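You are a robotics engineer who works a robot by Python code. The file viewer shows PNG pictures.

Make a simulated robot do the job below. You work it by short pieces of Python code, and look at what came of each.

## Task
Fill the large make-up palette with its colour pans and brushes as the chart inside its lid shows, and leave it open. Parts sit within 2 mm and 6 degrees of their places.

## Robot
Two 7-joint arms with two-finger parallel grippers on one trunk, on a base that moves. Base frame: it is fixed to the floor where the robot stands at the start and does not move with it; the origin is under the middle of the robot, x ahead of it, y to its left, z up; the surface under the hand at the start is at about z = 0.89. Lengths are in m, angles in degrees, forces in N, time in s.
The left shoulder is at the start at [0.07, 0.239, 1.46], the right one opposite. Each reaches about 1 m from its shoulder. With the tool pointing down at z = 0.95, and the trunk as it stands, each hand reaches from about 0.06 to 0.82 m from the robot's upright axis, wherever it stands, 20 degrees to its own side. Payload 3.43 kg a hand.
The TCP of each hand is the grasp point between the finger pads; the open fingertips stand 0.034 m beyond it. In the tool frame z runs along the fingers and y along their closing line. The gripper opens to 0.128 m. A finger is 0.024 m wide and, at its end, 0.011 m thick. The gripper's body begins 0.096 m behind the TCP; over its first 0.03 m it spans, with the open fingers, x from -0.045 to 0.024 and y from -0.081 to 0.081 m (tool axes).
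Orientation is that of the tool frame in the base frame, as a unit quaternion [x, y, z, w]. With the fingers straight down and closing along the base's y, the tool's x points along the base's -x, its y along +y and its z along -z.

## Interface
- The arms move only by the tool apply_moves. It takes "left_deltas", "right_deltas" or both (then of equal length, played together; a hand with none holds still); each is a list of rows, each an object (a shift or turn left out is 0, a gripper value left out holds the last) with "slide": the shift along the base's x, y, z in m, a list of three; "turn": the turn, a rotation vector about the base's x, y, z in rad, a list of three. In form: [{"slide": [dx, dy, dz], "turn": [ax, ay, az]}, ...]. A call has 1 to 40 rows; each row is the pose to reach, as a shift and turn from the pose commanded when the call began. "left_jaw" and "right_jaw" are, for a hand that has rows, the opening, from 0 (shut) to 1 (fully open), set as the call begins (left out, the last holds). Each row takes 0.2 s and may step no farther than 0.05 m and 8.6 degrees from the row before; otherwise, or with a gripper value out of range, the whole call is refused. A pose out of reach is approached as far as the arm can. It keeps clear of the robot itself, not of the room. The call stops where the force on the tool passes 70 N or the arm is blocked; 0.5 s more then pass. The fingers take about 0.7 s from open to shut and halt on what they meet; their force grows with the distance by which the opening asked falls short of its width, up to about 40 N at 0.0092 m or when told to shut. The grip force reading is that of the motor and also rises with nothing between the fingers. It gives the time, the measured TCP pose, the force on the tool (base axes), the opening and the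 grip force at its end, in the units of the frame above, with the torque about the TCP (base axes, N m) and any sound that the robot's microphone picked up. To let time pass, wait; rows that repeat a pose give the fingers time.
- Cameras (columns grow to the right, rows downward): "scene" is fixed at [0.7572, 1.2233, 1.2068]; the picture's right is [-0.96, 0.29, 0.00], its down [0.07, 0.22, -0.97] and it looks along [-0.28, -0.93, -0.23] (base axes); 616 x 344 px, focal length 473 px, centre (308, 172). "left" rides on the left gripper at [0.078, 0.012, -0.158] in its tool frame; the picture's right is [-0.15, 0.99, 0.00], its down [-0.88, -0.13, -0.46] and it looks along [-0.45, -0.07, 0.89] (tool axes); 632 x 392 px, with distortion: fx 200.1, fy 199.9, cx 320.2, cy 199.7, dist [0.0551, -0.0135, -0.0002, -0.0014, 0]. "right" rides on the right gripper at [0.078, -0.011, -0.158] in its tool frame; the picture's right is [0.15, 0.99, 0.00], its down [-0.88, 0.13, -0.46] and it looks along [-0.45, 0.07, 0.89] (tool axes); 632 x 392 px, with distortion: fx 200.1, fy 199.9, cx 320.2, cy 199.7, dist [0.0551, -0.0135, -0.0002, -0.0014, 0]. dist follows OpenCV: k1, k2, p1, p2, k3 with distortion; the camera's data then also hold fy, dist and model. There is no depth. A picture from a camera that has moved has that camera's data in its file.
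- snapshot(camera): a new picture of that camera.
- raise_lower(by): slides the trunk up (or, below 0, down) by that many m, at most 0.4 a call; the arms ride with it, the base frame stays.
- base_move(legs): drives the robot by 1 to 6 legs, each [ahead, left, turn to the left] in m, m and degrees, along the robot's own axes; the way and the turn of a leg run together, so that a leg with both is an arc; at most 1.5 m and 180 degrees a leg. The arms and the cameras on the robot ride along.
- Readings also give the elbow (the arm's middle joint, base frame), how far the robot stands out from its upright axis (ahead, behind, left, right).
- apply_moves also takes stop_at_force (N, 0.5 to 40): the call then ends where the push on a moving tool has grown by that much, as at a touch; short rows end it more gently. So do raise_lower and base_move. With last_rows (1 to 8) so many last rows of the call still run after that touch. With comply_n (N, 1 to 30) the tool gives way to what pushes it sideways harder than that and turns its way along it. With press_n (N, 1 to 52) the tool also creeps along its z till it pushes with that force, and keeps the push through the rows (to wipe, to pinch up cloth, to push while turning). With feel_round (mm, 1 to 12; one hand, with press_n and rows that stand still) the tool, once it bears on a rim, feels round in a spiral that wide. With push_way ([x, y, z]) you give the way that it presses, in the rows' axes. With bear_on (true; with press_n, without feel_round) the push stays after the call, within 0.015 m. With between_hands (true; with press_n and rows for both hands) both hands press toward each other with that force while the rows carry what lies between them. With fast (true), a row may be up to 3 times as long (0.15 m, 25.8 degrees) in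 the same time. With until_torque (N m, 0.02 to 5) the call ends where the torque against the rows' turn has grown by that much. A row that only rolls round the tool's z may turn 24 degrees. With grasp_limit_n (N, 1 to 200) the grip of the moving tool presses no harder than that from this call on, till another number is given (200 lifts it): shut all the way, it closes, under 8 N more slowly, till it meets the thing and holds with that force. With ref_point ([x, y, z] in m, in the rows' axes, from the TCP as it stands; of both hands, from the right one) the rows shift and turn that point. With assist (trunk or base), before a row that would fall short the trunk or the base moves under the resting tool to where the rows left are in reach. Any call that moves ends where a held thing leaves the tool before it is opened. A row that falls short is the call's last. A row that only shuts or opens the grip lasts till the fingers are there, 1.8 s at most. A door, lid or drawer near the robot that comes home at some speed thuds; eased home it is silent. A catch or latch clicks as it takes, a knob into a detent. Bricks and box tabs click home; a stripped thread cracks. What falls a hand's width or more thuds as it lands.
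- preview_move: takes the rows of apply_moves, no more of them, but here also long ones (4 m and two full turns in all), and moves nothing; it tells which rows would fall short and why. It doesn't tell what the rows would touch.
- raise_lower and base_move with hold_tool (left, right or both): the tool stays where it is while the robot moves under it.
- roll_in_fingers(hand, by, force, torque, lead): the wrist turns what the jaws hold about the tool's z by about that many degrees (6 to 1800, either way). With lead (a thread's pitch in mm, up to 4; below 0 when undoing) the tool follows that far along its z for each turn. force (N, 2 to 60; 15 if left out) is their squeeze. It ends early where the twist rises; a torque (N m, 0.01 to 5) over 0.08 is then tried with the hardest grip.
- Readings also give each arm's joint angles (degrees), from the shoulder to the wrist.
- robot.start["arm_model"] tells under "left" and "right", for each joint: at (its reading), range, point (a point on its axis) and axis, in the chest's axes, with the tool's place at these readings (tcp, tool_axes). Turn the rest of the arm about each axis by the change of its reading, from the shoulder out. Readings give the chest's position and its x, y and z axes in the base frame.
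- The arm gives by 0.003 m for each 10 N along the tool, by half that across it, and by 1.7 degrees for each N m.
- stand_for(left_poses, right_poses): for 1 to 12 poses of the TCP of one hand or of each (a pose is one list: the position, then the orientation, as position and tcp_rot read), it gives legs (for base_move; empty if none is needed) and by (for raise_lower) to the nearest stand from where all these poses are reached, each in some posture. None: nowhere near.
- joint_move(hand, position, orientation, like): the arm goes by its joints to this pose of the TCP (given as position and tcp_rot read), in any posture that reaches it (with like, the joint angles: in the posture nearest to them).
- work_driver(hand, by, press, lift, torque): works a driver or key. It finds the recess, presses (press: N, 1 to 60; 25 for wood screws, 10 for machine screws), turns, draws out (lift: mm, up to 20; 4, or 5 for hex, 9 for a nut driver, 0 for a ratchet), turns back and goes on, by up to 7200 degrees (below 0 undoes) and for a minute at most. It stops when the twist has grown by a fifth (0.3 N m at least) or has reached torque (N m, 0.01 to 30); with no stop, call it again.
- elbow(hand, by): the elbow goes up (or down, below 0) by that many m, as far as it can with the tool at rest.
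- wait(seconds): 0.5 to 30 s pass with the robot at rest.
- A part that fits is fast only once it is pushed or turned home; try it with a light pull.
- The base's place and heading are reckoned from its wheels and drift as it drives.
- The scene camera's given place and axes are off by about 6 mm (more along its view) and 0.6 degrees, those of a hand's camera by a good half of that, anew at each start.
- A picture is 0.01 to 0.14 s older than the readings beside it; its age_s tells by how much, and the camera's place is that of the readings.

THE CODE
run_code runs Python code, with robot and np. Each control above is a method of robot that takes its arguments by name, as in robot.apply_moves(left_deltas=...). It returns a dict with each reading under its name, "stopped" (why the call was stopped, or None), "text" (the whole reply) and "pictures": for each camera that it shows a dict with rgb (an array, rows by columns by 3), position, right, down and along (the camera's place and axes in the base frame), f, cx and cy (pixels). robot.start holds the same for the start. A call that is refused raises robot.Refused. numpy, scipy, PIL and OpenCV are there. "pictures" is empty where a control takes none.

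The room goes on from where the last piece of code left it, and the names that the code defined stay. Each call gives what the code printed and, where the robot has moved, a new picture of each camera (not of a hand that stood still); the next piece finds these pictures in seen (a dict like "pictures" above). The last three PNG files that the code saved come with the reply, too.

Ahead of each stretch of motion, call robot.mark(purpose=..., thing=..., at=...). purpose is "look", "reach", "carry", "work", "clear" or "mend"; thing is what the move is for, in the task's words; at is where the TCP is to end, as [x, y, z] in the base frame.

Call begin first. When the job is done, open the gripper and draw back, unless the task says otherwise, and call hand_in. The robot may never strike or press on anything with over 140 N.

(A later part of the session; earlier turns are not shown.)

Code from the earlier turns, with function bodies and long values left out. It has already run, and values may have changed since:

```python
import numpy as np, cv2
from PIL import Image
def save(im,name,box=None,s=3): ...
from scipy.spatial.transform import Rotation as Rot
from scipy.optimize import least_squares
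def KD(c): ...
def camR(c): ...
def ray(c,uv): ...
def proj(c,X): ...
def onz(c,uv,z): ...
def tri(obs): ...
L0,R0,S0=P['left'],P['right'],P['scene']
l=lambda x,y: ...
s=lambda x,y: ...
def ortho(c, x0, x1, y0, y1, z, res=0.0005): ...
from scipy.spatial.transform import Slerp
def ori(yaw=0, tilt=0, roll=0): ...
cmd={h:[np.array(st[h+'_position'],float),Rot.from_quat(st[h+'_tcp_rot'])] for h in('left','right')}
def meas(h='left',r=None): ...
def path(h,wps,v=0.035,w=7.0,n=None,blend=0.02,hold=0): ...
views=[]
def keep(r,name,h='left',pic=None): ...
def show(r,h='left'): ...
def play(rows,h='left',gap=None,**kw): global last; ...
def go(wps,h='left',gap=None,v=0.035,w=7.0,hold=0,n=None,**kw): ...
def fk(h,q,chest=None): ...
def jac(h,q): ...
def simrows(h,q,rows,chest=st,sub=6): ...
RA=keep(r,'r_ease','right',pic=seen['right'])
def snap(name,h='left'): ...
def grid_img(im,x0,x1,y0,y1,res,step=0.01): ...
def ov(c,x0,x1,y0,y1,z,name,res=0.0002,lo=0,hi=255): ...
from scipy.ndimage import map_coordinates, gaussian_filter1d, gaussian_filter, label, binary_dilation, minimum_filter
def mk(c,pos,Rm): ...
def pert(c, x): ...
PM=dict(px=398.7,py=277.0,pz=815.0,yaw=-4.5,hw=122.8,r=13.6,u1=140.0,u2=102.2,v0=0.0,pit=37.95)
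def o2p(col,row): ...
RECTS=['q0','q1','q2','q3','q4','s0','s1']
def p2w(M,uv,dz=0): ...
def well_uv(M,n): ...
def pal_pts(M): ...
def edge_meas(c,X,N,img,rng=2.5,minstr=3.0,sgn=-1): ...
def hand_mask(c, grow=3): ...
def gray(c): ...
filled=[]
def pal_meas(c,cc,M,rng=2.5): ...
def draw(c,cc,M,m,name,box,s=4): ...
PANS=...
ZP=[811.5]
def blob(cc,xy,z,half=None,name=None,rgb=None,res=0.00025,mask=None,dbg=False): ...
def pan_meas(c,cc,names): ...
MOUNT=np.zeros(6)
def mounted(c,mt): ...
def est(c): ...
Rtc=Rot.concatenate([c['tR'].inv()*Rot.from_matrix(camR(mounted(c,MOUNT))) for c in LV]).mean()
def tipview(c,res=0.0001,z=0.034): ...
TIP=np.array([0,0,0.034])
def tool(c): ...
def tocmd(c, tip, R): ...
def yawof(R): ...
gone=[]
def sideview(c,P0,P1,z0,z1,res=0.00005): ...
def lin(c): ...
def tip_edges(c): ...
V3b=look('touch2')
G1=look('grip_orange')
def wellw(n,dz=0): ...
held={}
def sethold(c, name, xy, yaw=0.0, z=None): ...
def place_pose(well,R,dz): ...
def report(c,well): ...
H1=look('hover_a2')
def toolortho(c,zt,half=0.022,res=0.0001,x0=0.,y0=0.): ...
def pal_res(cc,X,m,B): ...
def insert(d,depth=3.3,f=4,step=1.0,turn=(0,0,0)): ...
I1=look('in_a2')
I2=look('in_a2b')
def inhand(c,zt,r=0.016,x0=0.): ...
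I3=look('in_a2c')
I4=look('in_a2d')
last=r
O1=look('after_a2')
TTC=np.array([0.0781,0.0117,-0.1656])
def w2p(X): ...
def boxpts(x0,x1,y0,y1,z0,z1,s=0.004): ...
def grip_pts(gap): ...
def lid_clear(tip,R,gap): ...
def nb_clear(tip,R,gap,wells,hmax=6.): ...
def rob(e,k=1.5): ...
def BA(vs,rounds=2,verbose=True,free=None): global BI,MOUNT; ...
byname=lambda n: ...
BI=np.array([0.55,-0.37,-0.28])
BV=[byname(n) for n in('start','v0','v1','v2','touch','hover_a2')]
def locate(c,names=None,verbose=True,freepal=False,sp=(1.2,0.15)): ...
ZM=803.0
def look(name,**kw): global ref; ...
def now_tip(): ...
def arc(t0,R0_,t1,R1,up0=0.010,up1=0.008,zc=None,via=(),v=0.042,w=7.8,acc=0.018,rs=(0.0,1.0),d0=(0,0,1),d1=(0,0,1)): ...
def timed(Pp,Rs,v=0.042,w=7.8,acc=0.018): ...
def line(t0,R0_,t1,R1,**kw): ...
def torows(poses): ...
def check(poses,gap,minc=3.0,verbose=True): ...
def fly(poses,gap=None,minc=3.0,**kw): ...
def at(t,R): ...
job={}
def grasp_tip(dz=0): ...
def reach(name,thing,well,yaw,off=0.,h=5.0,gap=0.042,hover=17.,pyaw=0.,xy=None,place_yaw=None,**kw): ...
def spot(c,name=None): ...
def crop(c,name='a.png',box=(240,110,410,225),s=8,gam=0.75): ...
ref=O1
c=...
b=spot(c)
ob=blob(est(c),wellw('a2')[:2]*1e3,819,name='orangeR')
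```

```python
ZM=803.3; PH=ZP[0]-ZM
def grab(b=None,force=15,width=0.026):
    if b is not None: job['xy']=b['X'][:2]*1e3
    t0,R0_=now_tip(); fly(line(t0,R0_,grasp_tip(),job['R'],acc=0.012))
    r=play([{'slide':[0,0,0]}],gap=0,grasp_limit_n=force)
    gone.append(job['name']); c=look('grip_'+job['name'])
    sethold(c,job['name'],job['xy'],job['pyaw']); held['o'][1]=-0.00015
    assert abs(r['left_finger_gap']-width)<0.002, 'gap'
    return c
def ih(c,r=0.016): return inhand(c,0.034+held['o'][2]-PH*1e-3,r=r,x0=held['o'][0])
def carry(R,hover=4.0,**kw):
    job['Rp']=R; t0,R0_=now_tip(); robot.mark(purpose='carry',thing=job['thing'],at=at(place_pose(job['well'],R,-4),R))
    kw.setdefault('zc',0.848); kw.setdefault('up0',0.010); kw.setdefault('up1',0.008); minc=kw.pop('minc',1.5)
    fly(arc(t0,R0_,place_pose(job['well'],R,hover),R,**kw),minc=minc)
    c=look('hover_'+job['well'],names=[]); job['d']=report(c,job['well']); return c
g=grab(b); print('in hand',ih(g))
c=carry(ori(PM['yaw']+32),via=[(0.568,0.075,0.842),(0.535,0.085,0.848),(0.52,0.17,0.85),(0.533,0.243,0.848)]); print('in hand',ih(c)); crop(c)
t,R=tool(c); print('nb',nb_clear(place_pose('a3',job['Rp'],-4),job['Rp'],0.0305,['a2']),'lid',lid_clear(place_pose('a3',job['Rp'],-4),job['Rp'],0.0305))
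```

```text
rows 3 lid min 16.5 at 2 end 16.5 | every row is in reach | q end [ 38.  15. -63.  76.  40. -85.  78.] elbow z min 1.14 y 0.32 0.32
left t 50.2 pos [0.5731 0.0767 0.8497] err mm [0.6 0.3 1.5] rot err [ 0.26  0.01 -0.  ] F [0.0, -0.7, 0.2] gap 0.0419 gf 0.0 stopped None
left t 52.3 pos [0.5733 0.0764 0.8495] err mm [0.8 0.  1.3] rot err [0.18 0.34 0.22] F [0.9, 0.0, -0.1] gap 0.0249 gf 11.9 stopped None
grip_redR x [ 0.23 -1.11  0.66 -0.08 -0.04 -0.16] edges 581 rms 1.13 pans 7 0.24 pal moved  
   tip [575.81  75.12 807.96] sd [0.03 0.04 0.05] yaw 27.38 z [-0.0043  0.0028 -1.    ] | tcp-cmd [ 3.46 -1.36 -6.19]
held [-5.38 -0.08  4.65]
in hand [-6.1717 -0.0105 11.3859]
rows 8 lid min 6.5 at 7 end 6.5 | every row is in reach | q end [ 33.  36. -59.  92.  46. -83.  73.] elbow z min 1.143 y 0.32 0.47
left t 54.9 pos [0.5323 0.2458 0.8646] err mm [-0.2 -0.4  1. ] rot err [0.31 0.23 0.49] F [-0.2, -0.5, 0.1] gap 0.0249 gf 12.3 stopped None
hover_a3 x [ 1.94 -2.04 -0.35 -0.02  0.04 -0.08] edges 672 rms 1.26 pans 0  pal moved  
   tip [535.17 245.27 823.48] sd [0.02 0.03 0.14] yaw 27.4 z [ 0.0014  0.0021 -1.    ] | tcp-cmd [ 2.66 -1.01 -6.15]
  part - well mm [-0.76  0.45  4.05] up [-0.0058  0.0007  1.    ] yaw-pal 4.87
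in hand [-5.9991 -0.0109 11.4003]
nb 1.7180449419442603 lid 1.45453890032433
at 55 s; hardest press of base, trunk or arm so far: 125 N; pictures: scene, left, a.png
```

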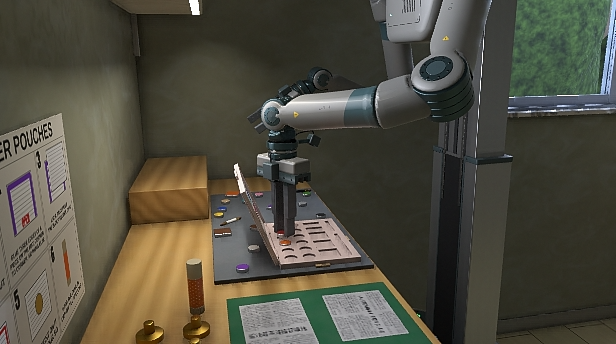

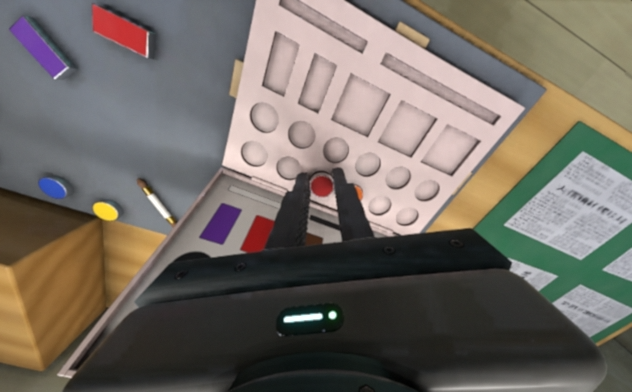

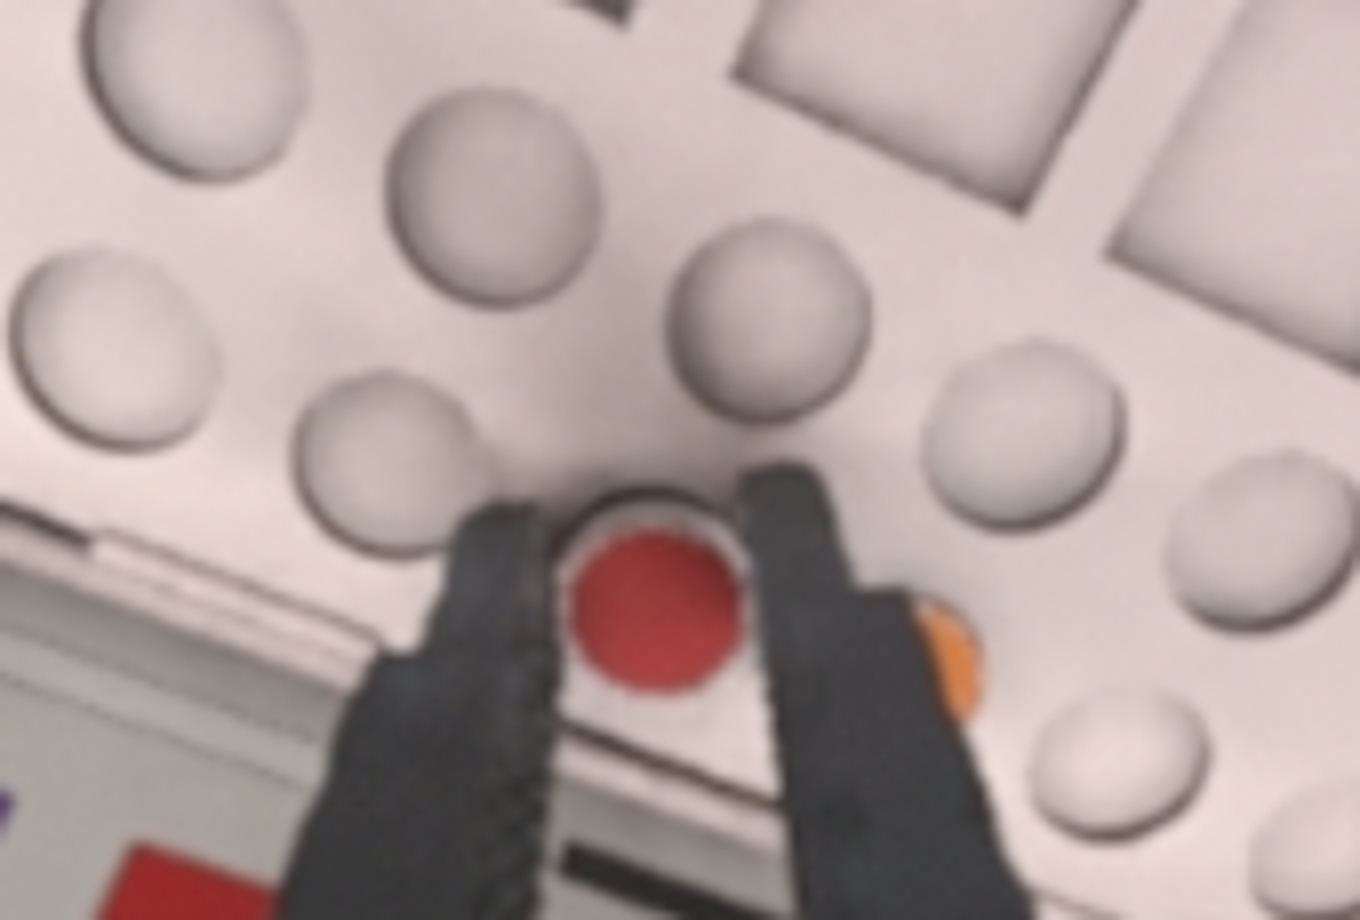

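```python
def ringfit(c,zt,x0,r0=0.0117,ch=None):
    ct=mk(c,TTC,Rtc.as_matrix()); L_=(c['rgb']/255.)**2.2
    cen=np.array([x0,0.]); a=np.arange(48)*2*np.pi/48; d=np.c_[np.cos(a),np.sin(a)]; rr=np.arange(0.008,0.0145,0.00005)
    for it in range(2):
        pts=cen+rr[None,:,None]*d[:,None,:]; uv=proj(ct,np.c_[pts.reshape(-1,2),np.full(pts.shape[0]*pts.shape[1],zt)])
        pr=np.stack([map_coordinates(L_[...,k],uv.T[::-1],order=3) for k in range(3)],-1).reshape(48,-1,3)
        c0=np.median(pr[:,:20].reshape(-1,3),0); k=c0.argmin() if ch is None else ch
        g=gaussian_filter1d(pr[...,k],5,axis=1,order=1,mode='nearest'); j=g[:,30:-20].argmax(1)+30; st_=g[np.arange(48),j]; R_=rr[j]; w=np.minimum(st_/np.median(st_),1)**1
        A=np.c_[d,np.ones(48)]; ww=w.copy()
        for q in range(5):
            so=np.linalg.lstsq(A*ww[:,None],R_*ww,rcond=None)[0]; e=R_-A@so; ww=w/(1+(e/0.0003)**2)
        cen=cen+so[:2]
    return np.r_[cen,so[2],np.median(abs(e))]*1e3
ims=[]
for cc_,zt_,x0 in((G1,0.034+(806.17-812.29)*1e-3,-0.00117),(H1,0.034+(806.17-812.29)*1e-3,-0.00117),(g,0.034+held['o'][2]-PH*1e-3,held['o'][0]),(c,0.034+held['o'][2]-PH*1e-3,held['o'][0])):
    print(cc_['name'],x0,ringfit(cc_,zt_,x0),inhand(cc_,zt_,x0=x0))
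    im,X,Y=toolortho(cc_,zt_,half=0.019,x0=x0); gi=(255*(im/255.)**0.6).astype(np.uint8)
    for rr_ in(130,117): cv2.circle(gi,(189,190),rr_,(0,255,0),1)
    ims.append(gi)
Image.fromarray(np.hstack(ims)).save('a.png')
```

```text
grip_orange -0.00117 [-0.7473 -0.1443 11.4566  0.1081] [-0.6227 -0.2311 11.4686]
hover_a2 -0.00117 [-0.3907 -0.1208 12.4466  0.3016] [-0.304  -0.1762 11.711 ]
grip_redR -0.005379005923616733 [-6.3182 -0.0362 11.7497  0.1707] [-6.1717 -0.0105 11.3859]
hover_a3 -0.005379005923616733 [-6.4334  0.3198 12.2746  0.164 ] [-5.9991 -0.0109 11.4003]
at 55 s; hardest press of base, trunk or arm so far: 125 N; pictures: a.png
```

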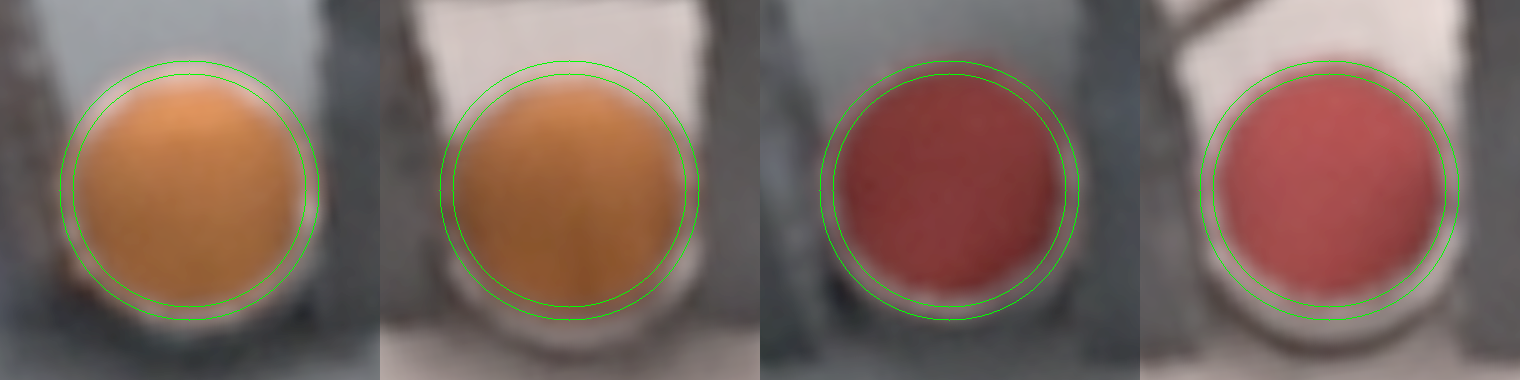

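```python
def insert(c,depth=3.9,f=4,step=1.2,R=None):
    R=R or job['Rp']; t0,R0_=tool(c); t1=place_pose(job['well'],R,-depth); dz=(t0[2]-t1[2])*1e3; n=int(np.ceil(dz/step))
    poses=[(np.r_[t1[:2],t0[2]-dz*1e-3*k/n],R) for k in range(1,n+1)]
    r=play(torows(poses),stop_at_force=f)
    c=look('in_'+job['well'],names=[]); job['d']=report(c,job['well']); return c
held['o'][0]=-0.0064; report(c,'a3')
c=insert(c); print(ih(c))
```

```text
part - well mm [0.15 0.92 4.06] up [-0.0058  0.0007  1.    ] yaw-pal 4.87
left t 56.8 pos [0.5337 0.2439 0.8603] err mm [0. 0. 0.] rot err [0. 0. 0.] F [0.1, 0.2, -0.2] gap 0.0249 gf 12.0 stopped stopped in row 7 (left hand): the force on the tool changed by as much as was asked; the commanded pose now lies on the row's line, as far along as the tool got
in_a3 x [ 1.7  -1.28 -0.33  0.05  0.06 -0.12] edges 670 rms 1.21 pans 0  pal moved  
   tip [536.06 243.81 819.14] sd [0.02 0.03 0.13] yaw 26.93 z [-0.002   0.0022 -1.    ] | tcp-cmd [ 2.43 -0.16 -7.16]
  part - well mm [ 1.05 -0.58 -0.31] up [-0.0023  0.0007  1.    ] yaw-pal 4.41
[-5.8232  0.0141 11.4695]
at 57 s; hardest press of base, trunk or arm so far: 125 N; pictures: scene, left
```

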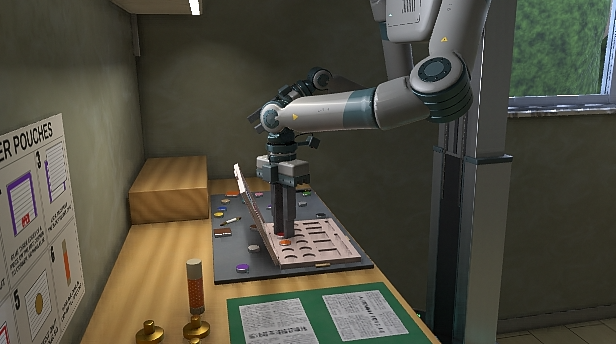

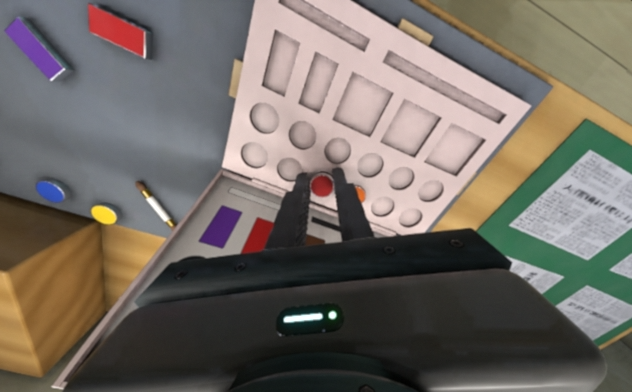

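```python
def slide_in(d,k=1.25,depth=3.9,f=7,turn=(0,0,0)):
    e=-np.array(d[:2])*1e-3*k; rest=(d[2]+depth)*1e-3
    rows=[{'slide':[e[0]*u,e[1]*u,-z],'turn':[float(x*min(u,1)) for x in turn]} for u,z in((0.5,0.0004),(0.8,0.0007),(1,0.001),(1,rest*0.55),(1,rest*0.8),(1,rest))]
    r=play(rows,stop_at_force=f)
    c=look('in_'+job['well'],names=[]); job['d']=report(c,job['well']); return c
c=slide_in(job['d']); print(ih(c))
```

```text
left t 58.4 pos [0.5313 0.2443 0.8561] err mm [-1.1 -0.3 -0.6] rot err [-0.28 -0.3  -0.  ] F [0.4, -0.3, -0.3] gap 0.0249 gf 12.1 stopped None
in_a3 x [ 1.47 -1.03 -0.4   0.06  0.02 -0.13] edges 673 rms 1.35 pans 0  pal moved  
   tip [534.86 244.77 815.05] sd [0.02 0.03 0.13] yaw 26.9 z [ 0.0046 -0.0027 -1.    ] | tcp-cmd [ 2.32  0.23 -7.66]
  part - well mm [-0.12  0.35 -4.37] up [-0.009   0.0055  0.9999] yaw-pal 4.38
[-5.7872  0.0199 11.5099]
at 58 s; hardest press of base, trunk or arm so far: 125 N; pictures: scene, left
```

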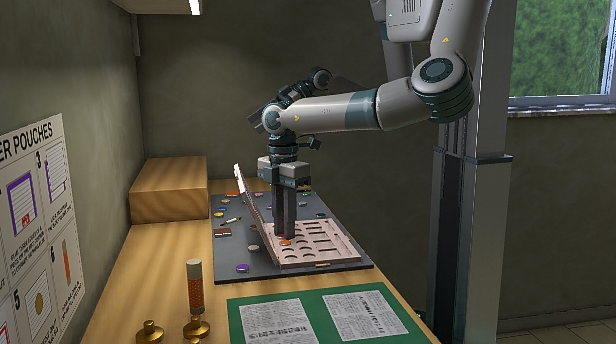

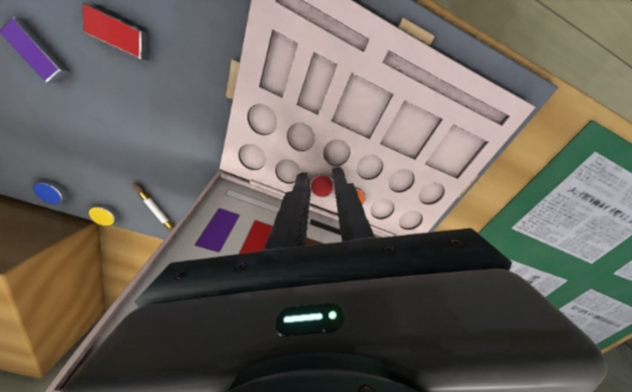

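```python
LOG=[]
_play=play
def play(rows,h='left',gap=None,**kw):
    q0=last['left_joint angles']; r=_play(rows,h,gap,**kw); LOG.append(dict(rows=rows,q0=q0,r=r,nv=len(views),kw=kw)); return r
def release(gap=0.0305,lift=0.02,d=(0,0,1)):
    t0,R0_=now_tip(); d=np.array(d,float); robot.mark(purpose='clear',thing=job['thing'],at=at(t0+d*lift,R0_))
    r=play([{'slide':[0,0,0]}]*2+[{'slide':[float(x) for x in d*lift*u]} for u in(0.02,0.35,1.0)],gap=gap)
    filled.append(job['well']); held.clear(); return r
def reach(name,thing,well,yaw,off=0.,h=5.0,gap=0.042,hover=15.,pyaw=0.,xy=None,R=None,extra=None,**kw):
    job.clear(); job.update(name=name,thing=thing,well=well,R=R or ori(yaw),off=off,h=h,xy=np.array(PANS[name] if xy is None else xy,float),pyaw=pyaw,gap=gap)
    t0,R0_=now_tip(); robot.mark(purpose='reach',thing=thing,at=at(grasp_tip(),job['R']))
    kw.setdefault('up0',0.); kw.setdefault('up1',0.004); kw.setdefault('zc',max(t0[2],0.846))
    poses=arc(t0,R0_,grasp_tip(hover),job['R'],**kw)
    fly(poses,gap=gap,**(extra(len(poses)) if extra else {}))
    c=look('over_'+name,freepal=True); return c
release()
c=reach('pinkR','pink round colour pan','a4',PM['yaw']+32,off=5.5,extra=lambda n:dict(right_deltas=[{'slide':[0,0,0]}]*n,right_jaw=0.05))
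b=spot(c); crop(c)
def seat(c,well,name,z=819.0):
    b=blob(est(c),wellw(well)[:2]*1e3,z,name=name,mask=c['mask'])
    if b is None: print(well,name,'not seen'); return
    d=w2p(b['X'])[0,:2]-well_uv(PM,well); vd=b['X']-est(c)['position']; print(well,name,'off',np.round(d,2),'slope',np.round(vd[:2]/-vd[2],2),'area',round(b['area']),'a',round(b['a2']-PM['yaw'],1),round(b['a4']-PM['yaw'],1))
seat(c,'a2','orangeR'); seat(c,'a3','redR')
```

```text
left t 60.0 pos [0.5313 0.245  0.8766] err mm [-1.1  0.4 -0.1] rot err [-0.28 -0.3  -0.  ] F [0.0, -0.4, 0.2] gap 0.0309 gf 0.1 stopped None
rows 12 lid min 11.6 at 2 end 219.7 | every row is in reach | q end [ 39.  -8. -68.  65.  33. -88.  90.] elbow z min 1.13 y 0.15 0.47
left t 63.9 pos [ 0.5168 -0.1376  0.8641] err mm [ 0.1  0.1 -0.9] rot err [-0.29 -0.18 -0.21] F [-0.2, 0.6, 0.2] gap 0.0417 gf 0.1 stopped None
over_pinkR x [-0.4  -1.21 -0.33 -0.03  0.01 -0.17] edges 247 rms 1.0 pans 5 0.16 pal moved [-0.06  0.02  0.11] 
   tip [ 519.25 -137.87  823.75] sd [0.09 0.12 0.23] yaw 27.03 z [-0.0018 -0.0018 -1.    ] | tcp-cmd [ 2.66 -0.14 -7.21]
pinkR seen at [ 523.92 -134.64] map [ 523.86 -134.93] area 476 a2 51.62 a4 16.24
a2 orangeR off [-0.59 -0.66] slope [0.48 2.19] area 484 a 54.9 -32.7
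a3 redR off [-0.55 -0.18] slope [0.47 2.  ] area 486 a 42.3 -19.8
at 64 s; hardest press of base, trunk or arm so far: 125 N; pictures: scene, right, left, a.png
```

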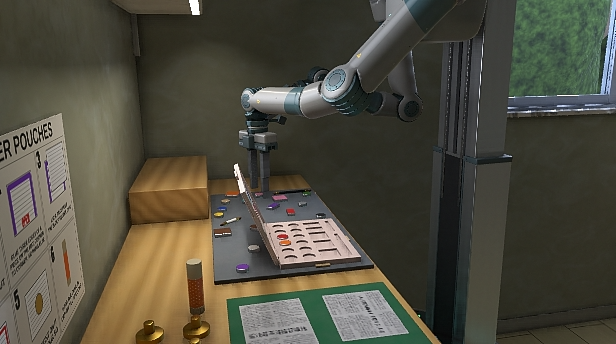

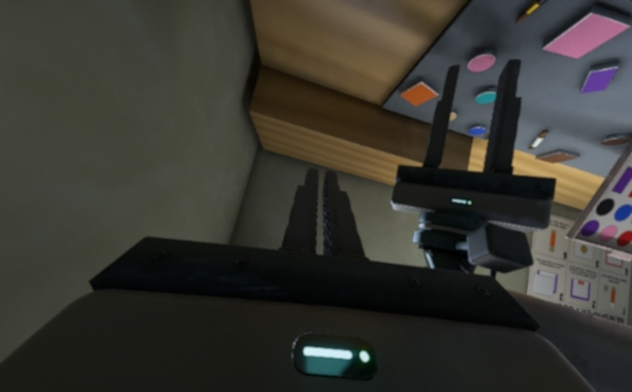

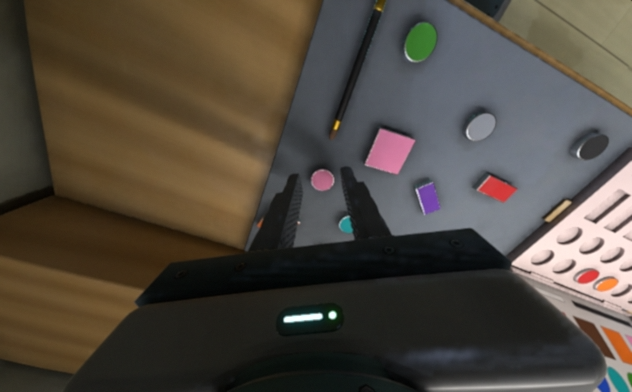

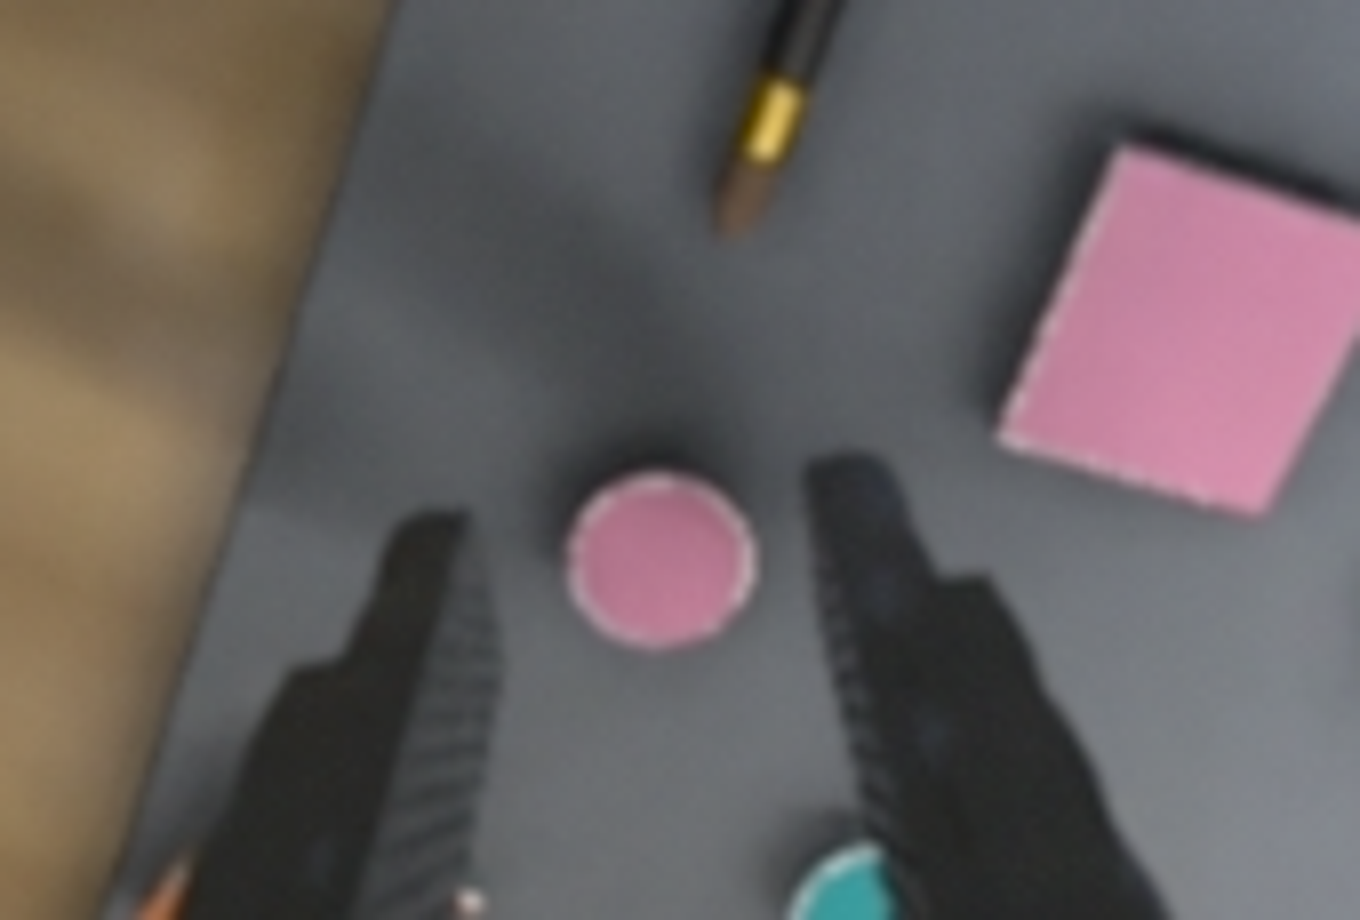

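```python
def ring(c,ch=None): return ringfit(c,0.034+held['o'][2]-PH*1e-3,held['o'][0],ch=ch)
def showhand(cs,name='a.png',half=0.019):
    ims=[]
    for cc_ in cs:
        im,X,Y=toolortho(cc_,0.034+held['o'][2]-PH*1e-3,half=half,x0=held['o'][0]); gi=(255*(im/255.)**0.6).astype(np.uint8); k=int(half*1e4)
        for rr_ in(130,117): cv2.circle(gi,(k-1,k),rr_,(0,255,0),1)
        ims.append(gi)
    Image.fromarray(np.hstack(ims)).save(name)
g=grab(b); i1=ih(g); print('in hand',i1,ring(g))
held['o'][0]=(i1[0]-0.3)*1e-3 if abs(i1[0]-0.3-held['o'][0]*1e3)<1.6 else held['o'][0]
c=carry(ori(PM['yaw']+32),via=[(0.519,-0.13,0.845),(0.52,0.0,0.85),(0.522,0.15,0.85),(0.531,0.205,0.846)]); print('in hand',ih(c),ring(c)); showhand([g,c])
print('nb',nb_clear(place_pose('a4',job['Rp'],-4),job['Rp'],0.0305,filled),'lid',lid_clear(place_pose('a4',job['Rp'],-4),job['Rp'],0.0305))
```

```text
rows 3 lid min 217.7 at 2 end 217.7 | every row is in reach | q end [ 38.  -8. -69.  62.  33. -86.  89.] elbow z min 1.14 y 0.15 0.15
left t 64.8 pos [ 0.5164 -0.1354  0.8483] err mm [ 0.   1.6 -1.2] rot err [-0.39 -0.08 -0.32] F [0.6, -0.2, -0.2] gap 0.0417 gf 0.0 stopped None
left t 66.9 pos [ 0.5163 -0.1359  0.8493] err mm [-0.1  1.1 -0.2] rot err [-0.25 -0.16  0.01] F [0.7, 0.1, 0.4] gap 0.025 gf 12.4 stopped None
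grip_pinkR x [ 1.24 -0.53 -1.64 -0.06  0.06 -0.12] edges 195 rms 1.0 pans 4 0.14 pal moved  
   tip [ 518.92 -136.75  808.19] sd [0.09 0.12 0.25] yaw 27.31 z [-0.0025  0.002  -1.    ] | tcp-cmd [ 2.64  0.19 -7.32]
held [-5.42 -0.44  4.88]
in hand [-6.6512 -0.0894 11.9141] [-6.3323 -0.1202 11.2549  0.131 ]
rows 12 lid min 7.6 at 11 end 7.6 | every row is in reach | q end [ 33.  32. -59.  92.  44. -85.  75.] elbow z min 1.128 y 0.15 0.44
left t 70.8 pos [0.5285 0.2077 0.864 ] err mm [-0.2  1.4 -1. ] rot err [-0.02  0.01 -0.03] F [0.6, 0.0, 0.0] gap 0.025 gf 12.3 stopped None
hover_a4 x [ 1.05 -1.12  1.77 -0.09  0.07  0.08] edges 666 rms 1.28 pans 0  pal moved  
   tip [531.38 206.73 823.22] sd [0.03 0.03 0.16] yaw 27.3 z [-0.0003  0.0005 -1.    ] | tcp-cmd [ 2.65  0.37 -7.77]
  part - well mm [-0.    0.2   3.55] up [-0.0022  0.0016  1.    ] yaw-pal 4.75
in hand [-6.2414  0.1182 12.4646] [-7.268   0.581  12.209   0.2201]
nb 3.1738517979410403 lid 2.772534688095364
at 71 s; hardest press of base, trunk or arm so far: 125 N; pictures: scene, left, a.png
```

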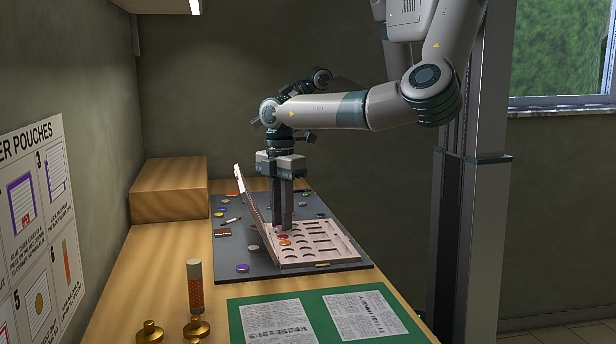

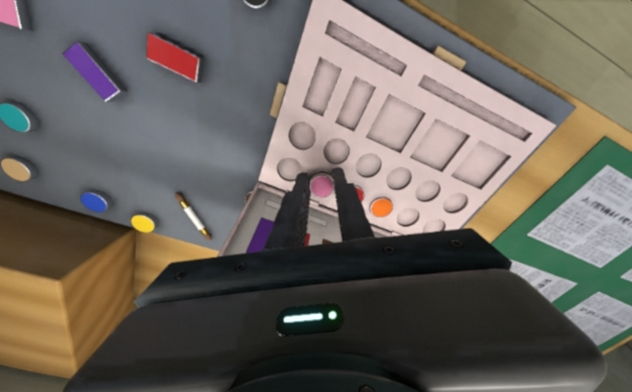

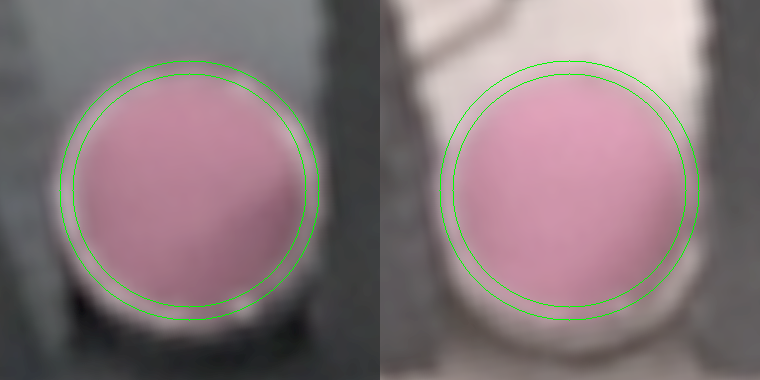

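```python
def put(c,tries=2):
    c=insert(c)
    for k in range(tries):
        if job['d'][2]<-3.0: break
        if np.hypot(*job['d'][:2])>2.5: break
        c=slide_in(job['d'])
    return c
held['o'][0]=-0.0065; report(c,'a4')
c=put(c); print(ih(c))
```

```text
part - well mm [-0.4  -0.    3.55] up [-0.0022  0.0016  1.    ] yaw-pal 4.75
left t 72.9 pos [0.5277 0.2081 0.8567] err mm [-1.4  1.7 -0.8] rot err [-0.11 -0.    0.03] F [0.8, 0.0, 0.1] gap 0.025 gf 11.9 stopped None
in_a4 x [ 0.38 -0.2   0.22 -0.12  0.    0.04] edges 652 rms 1.28 pans 0  pal moved  
   tip [531.54 206.83 816.21] sd [0.02 0.03 0.16] yaw 27.32 z [ 0.0019 -0.0002 -1.    ] | tcp-cmd [ 2.35  0.47 -7.32]
  part - well mm [-0.23  0.1  -3.44] up [-0.0044  0.0023  1.    ] yaw-pal 4.76
[-6.0808  0.1401 12.5528]
at 73 s; hardest press of base, trunk or arm so far: 125 N; pictures: scene, left
```

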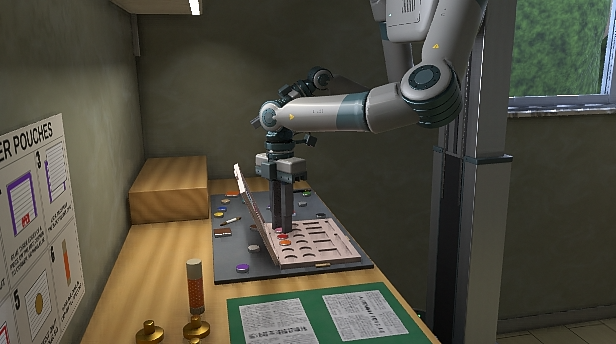

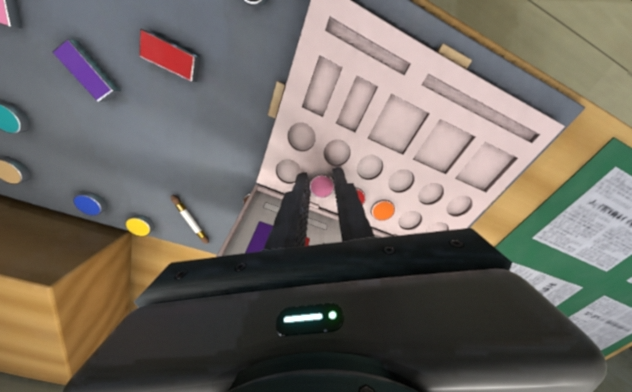

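```python
def fitcam(c,names,extra=(),sp=(6,0.6),verbose=True):
    x=np.zeros(6)
    for rd in range(3):
        cc=pert(c,x); obs=list(extra)
        for n in names:
            p=np.array(PANS[n],float); b=None
            for it in range(3):
                b=blob(cc,p,ZP[0],name=n,half=0.05 if n.endswith('Q') else 0.034,res=0.0004)
                if b is None: break
                p=b['X'][:2]*1e3
            if b is not None: obs.append((np.r_[PANS[n],ZP[0]]*1e-3,b['uv']))
        f=lambda x:np.r_[rob((proj(pert(c,x),[o[0] for o in obs])-np.array([o[1] for o in obs])).ravel()/0.25),x[:3]/sp[0],x[3:]/sp[1]]
        x=least_squares(f,x).x
    if verbose: print(len(obs),np.round(x,2),np.round(proj(pert(c,x),[o[0] for o in obs])-np.array([o[1] for o in obs]),1).tolist())
    return pert(c,x)
PM0=dict(PM,px=401.39,py=276.96,yaw=-4.37)
ex=[(p2w(PM0,[0,122])[0],s(1198,748)),(p2w(PM0,[0,-122])[0],s(990,478)),(p2w(PM0,[164.5,122])[0],s(640,800))]
SC=fitcam(S0,['pinkR','orangeR','tan','blue','redQ','green','pinkQ','purpleQ','orangeQ'],ex)
for n,uv in dict(white=s(446,681),purple=s(368,815),yellow=s(200,449),brownQ=s(228,565)).items():
    X=onz(SC,uv,ZP[0]*1e-3)[0]; b=blob(SC,X[:2]*1e3,ZP[0],name=n,half=0.05 if n.endswith('Q') else 0.034,res=0.0004)
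    print(n,np.round(X*1e3,1),None if b is None else np.round(b['X']*1e3,1),np.round(w2p(X),1))
RC=fitcam(RA,['teal','tan','blue','redR','orangeQ','orangeR'])
RC0=fitcam(R0,['teal','tan','blue','redR','orangeQ','redQ','purpleQ','pinkR'])
ims=[grid_img(ortho(cc_,0.54,0.70,0.0,0.41,ZP[0]*1e-3,0.0003),0.54,0.70,0.0,0.41,0.0003,0.02) for cc_ in(SC,RC)]
Image.fromarray(np.vstack(ims)).save('a.png')
ov(est(c),0.56,0.71,-0.06,0.16,ZP[0]*1e-3,'b.png')
print('lid top-left',[np.round(w2p(tri([(est(views[0]),a),(SC,b_)])[0]),1) for a,b_ in [((230+1420/9,150+655/9),s(388,292)),((230+1412/9,150+690/9),s(358,303))]])
```

```text
10 [ 3.71  7.82  1.57 -0.23 -0.63  0.37] [[0.1, -0.2], [-0.3, 0.2], [0.0, 0.2], [-0.1, -0.0], [0.0, -0.1], [-0.2, -0.0], [0.1, -0.2], [0.2, 0.3], [0.3, -0.1], [-0.2, 0.0]]
white [610.9 276.1 812.3] None [[208.5  15.4  -2.5]]
purple [648.7 366.1 812.3] [648.7 366.7 812.3] [[238.7 108.2  -2.5]]
yellow [660.7  22.9 812.3] [660.4  22.9 812.3] [[ 279.1 -232.8   -2.5]]
brownQ [664.3 151.9 812.3] None [[ 272.  -104.    -2.5]]
5 [ 5.91  0.32 -7.22 -0.28 -0.22  0.02] [[0.0, 0.2], [0.4, -0.2], [0.1, -0.2], [-0.0, 0.1], [-0.5, 0.0]]
8 [ 6.96 -0.79 -8.96  0.01 -0.11  0.09] [[-0.0, -0.0], [0.2, -0.1], [0.0, -0.1], [-0.0, -0.0], [-0.6, -0.0], [0.1, 0.0], [-0.0, 0.1], [0.1, 0.2]]
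lid top-left [array([[228.1, 124. , 154.4]]), array([[236.5, 124. , 152.1]])]
at 73 s; hardest press of base, trunk or arm so far: 125 N; pictures: a.png, b.png
```

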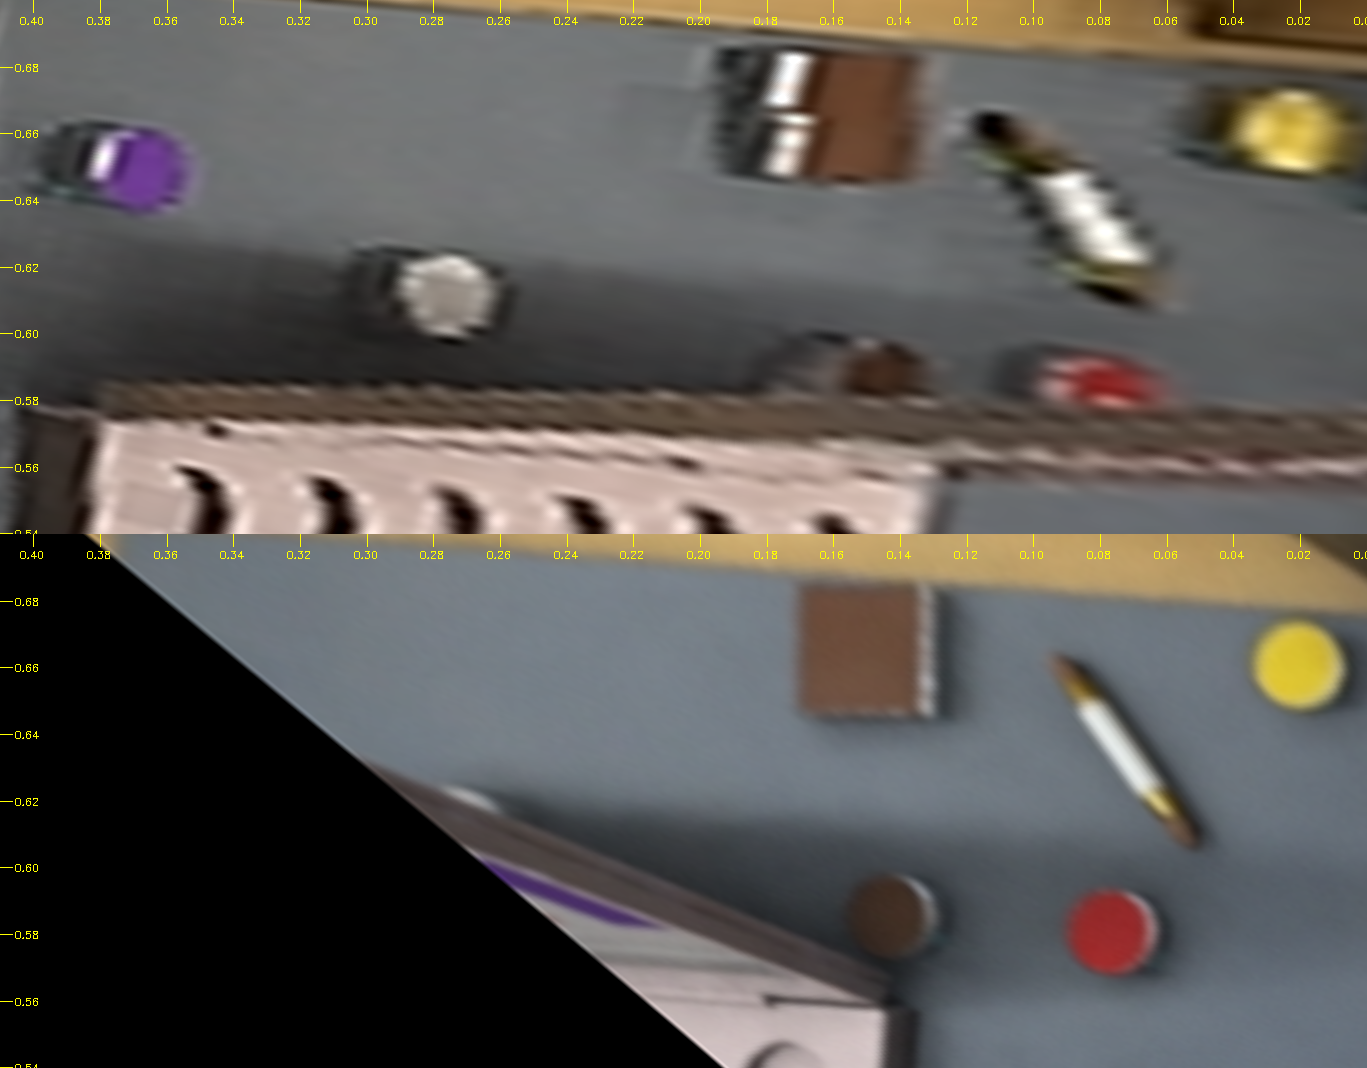

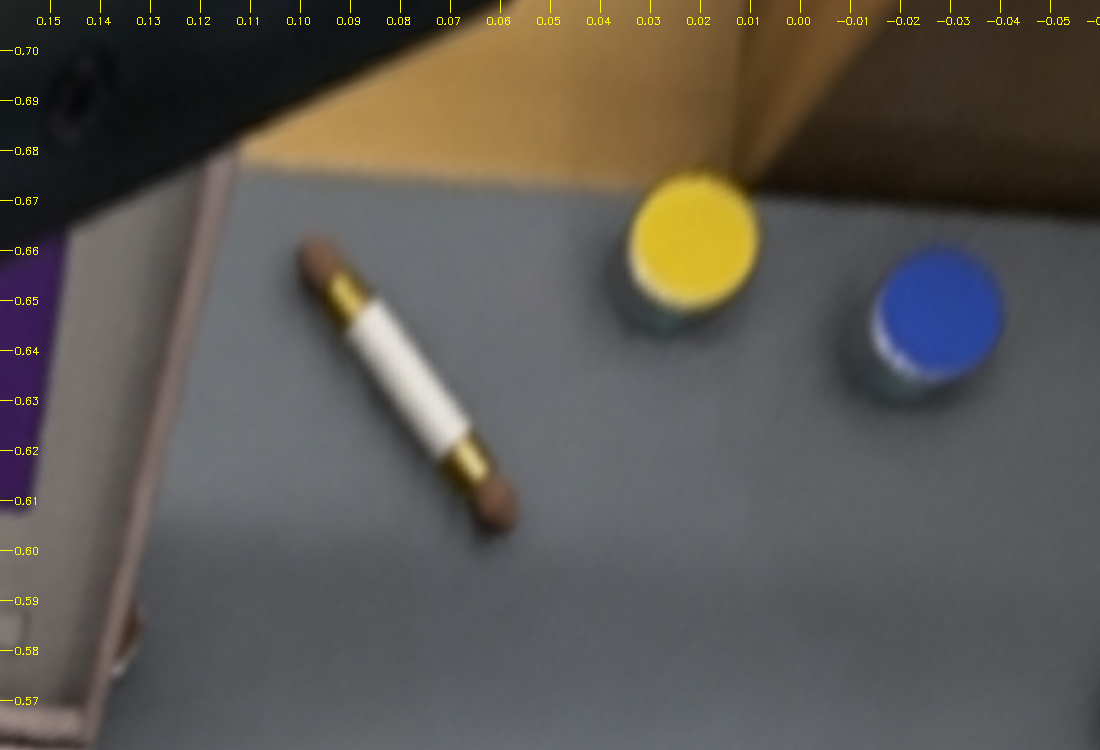

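```python
LOOSE=dict(white=[610.9,276.1],purple=[648.7,367.],brownR=[585.3,142.5],brownQ=[665.5,151.],black=[405.5,110.5])
PANS['yellow']=[661.3,21.]; PANS['brownQ']=[665.5,151.]
def tilt_tip(xy,zb,R,e=4.5,hc=2.6):
    # fingertip middle so that the low corner is hc above the pan's bottom and e (level) beyond the pan's middle
    xs=R.apply([1,0,0]); sg=-1 if xs[2]>0 else 1; dh=sg*xs*[1,1,0]; dh/=np.linalg.norm(dh)
    corner=np.r_[xy,zb+hc]*1e-3+dh*e*1e-3; return corner-sg*xs*0.012
for n,well,nb in(('purple','a5',['a4']),('white','a0',['a1']),('brownR','b1',['a0','a1','a2'])):
    print(n)
    for ph in(10,14,18,22,26,30,34):
        pk={yw:lid_clear(tilt_tip(LOOSE[n],ZM,ori(PM['yaw']+yw,ph)),ori(PM['yaw']+yw,ph),0.038) for yw in(-45,-30,-15,0,15,30,45)}
        pl={}
        for yw in(-150,-135,-120,-105,-90,-75,-60,-45,-30,0,30,45,60,75,90,105,120,135,150,180):
            R=ori(PM['yaw']+yw,ph); t=tilt_tip(wellw(well)[:2]*1e3,PM['pz']-2.3,R); a,b_=lid_clear(t,R,0.0305),nb_clear(t,R,0.0305,nb,4.5)
            if a>0.5 and b_>0.5: pl[yw]=(round(float(a),1),round(float(b_),1))
        print('  tilt',ph,'pick',{k:int(v) for k,v in pk.items() if v>3},'place',pl)
```

```text
purple
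  tilt 10 pick {} place {30: (7.0, 2.3)}
  tilt 14 pick {0: 8, 15: 4} place {}
  tilt 18 pick {0: 18, 15: 15, 30: 12, 45: 8} place {}
  tilt 22 pick {-15: 9, 0: 29, 15: 25, 30: 22, 45: 17} place {}
  tilt 26 pick {-15: 18, 0: 38, 15: 34, 30: 30, 45: 21} place {-150: (0.5, 3.8), 150: (0.5, 1.4)}
  tilt 30 pick {-30: 6, -15: 27, 0: 42, 15: 37, 30: 31, 45: 24} place {-150: (1.7, 4.9), 150: (1.7, 1.2)}
  tilt 34 pick {-30: 15, -15: 36, 0: 43, 15: 38, 30: 31, 45: 27} place {-150: (3.0, 5.9)}
white
  tilt 10 pick {} place {-30: (7.0, 2.3)}
  tilt 14 pick {} place {}
  tilt 18 pick {} place {}
  tilt 22 pick {} place {}
  tilt 26 pick {0: 10} place {-150: (0.5, 1.4), 150: (0.5, 3.8)}
  tilt 30 pick {0: 14} place {-150: (1.7, 1.2), 150: (1.7, 4.9)}
  tilt 34 pick {-15: 8, 0: 15, 15: 8} place {150: (3.0, 5.9)}
brownR
  tilt 10 pick {} place {-150: (29.2, 0.8), -60: (25.4, 2.3), -45: (29.4, 8.7), -30: (38.7, 14.1), 0: (49.4, 21.8), 30: (38.7, 14.1), 45: (29.4, 8.7), 60: (25.4, 2.3), 150: (29.2, 0.8), 180: (39.7, 9.2)}
  tilt 14 pick {} place {-150: (29.9, 7.9), -135: (27.5, 1.9), -60: (20.4, 2.1), -45: (22.7, 8.4), -30: (30.7, 14.0), 0: (40.0, 21.6), 30: (30.7, 14.0), 45: (22.7, 8.4), 60: (20.4, 2.1), 135: (27.5, 1.9), 150: (29.9, 7.9), 180: (40.3, 15.5)}
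  tilt 18 pick {} place {-150: (30.6, 12.0), -135: (28.2, 6.0), -60: (15.2, 1.8), -45: (15.9, 8.1), -30: (22.6, 13.9), 0: (30.7, 21.3), 30: (22.0, 13.9), 45: (15.9, 8.1), 60: (15.2, 1.8), 135: (28.2, 6.0), 150: (30.6, 12.0), 180: (41.0, 19.3)}
  tilt 22 pick {} place {-150: (31.6, 13.9), -135: (29.1, 8.2), -120: (28.6, 1.9), -60: (9.9, 1.6), -45: (9.0, 7.9), -30: (14.5, 13.9), 0: (20.9, 21.1), 30: (13.9, 13.9), 45: (9.0, 7.9), 60: (9.9, 1.6), 120: (28.6, 1.9), 135: (29.1, 8.2), 150: (31.6, 13.9), 180: (41.9, 21.4)}
  tilt 26 pick {} place {-150: (32.7, 14.7), -135: (30.1, 10.3), -120: (29.5, 3.8), -60: (4.5, 1.4), -45: (2.1, 7.6), -30: (6.2, 13.7), 0: (9.7, 20.9), 30: (6.2, 13.7), 45: (2.1, 7.6), 60: (4.5, 1.4), 120: (29.5, 3.8), 135: (30.1, 10.3), 150: (32.7, 14.7), 180: (43.0, 23.4)}
  tilt 30 pick {-30: 5, -15: 6} place {-150: (33.8, 15.1), -135: (31.2, 11.4), -120: (30.5, 4.9), 120: (30.5, 4.9), 135: (31.2, 11.4), 150: (33.8, 15.1), 180: (44.1, 24.5)}
  tilt 34 pick {-30: 6, -15: 6} place {-150: (35.1, 15.6), -135: (32.3, 12.6), -120: (31.4, 5.9), 120: (31.4, 5.9), 135: (32.3, 12.6), 150: (35.1, 15.6), 180: (45.4, 25.5)}
at 73 s; hardest press of base, trunk or arm so far: 125 N; pictures: none, as the robot has not moved
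```

```python
release()
c=reach('yellow','yellow round colour pan','a1',PM['yaw']-32,off=5.5,gap=0.038,via=[(0.515,0.14,0.846),(0.54,0.04,0.846),(0.655,0.024,0.842)])
b=spot(c); crop(c)
for w_,n_ in(('a2','orangeR'),('a3','redR'),('a4','pinkR')): seat(c,w_,n_)
```

```text
left t 74.6 pos [0.5269 0.2064 0.8774] err mm [-2.2  0.  -0.1] rot err [ 0.03 -0.09  0.03] F [0.3, -0.4, -0.6] gap 0.0306 gf 0.0 stopped None
rows 11 lid min 12.9 at 0 end 54.5 | every row is in reach | q end [ 52.   5. -75.  53.  53. -75.  11.] elbow z min 1.15 y 0.24 0.44
left t 77.9 pos [0.6536 0.0228 0.8645] err mm [-0.9 -1.  -0.1] rot err [-0.22  0.15  0.09] F [0.7, 1.1, 0.1] gap 0.0377 gf 0.1 stopped None
over_yellow x [ 1.83  0.15  1.74  0.12 -0.14 -0.1 ] edges 0 rms None pans 4 0.11 pal moved [0. 0. 0.] 
   tip [656.89  23.76 824.1 ] sd [0.13 0.18 0.35] yaw -36.84 z [ 0.0028  0.0011 -1.    ] | tcp-cmd [ 2.26 -0.1  -6.52]
yellow seen at [661.11  21.21] map [661.3  21. ] area 487 a2 -12.86 a4 6.26
a2 orangeR not seen
a3 redR not seen
a4 pinkR not seen
at 78 s; hardest press of base, trunk or arm so far: 125 N; pictures: scene, left, a.png
```

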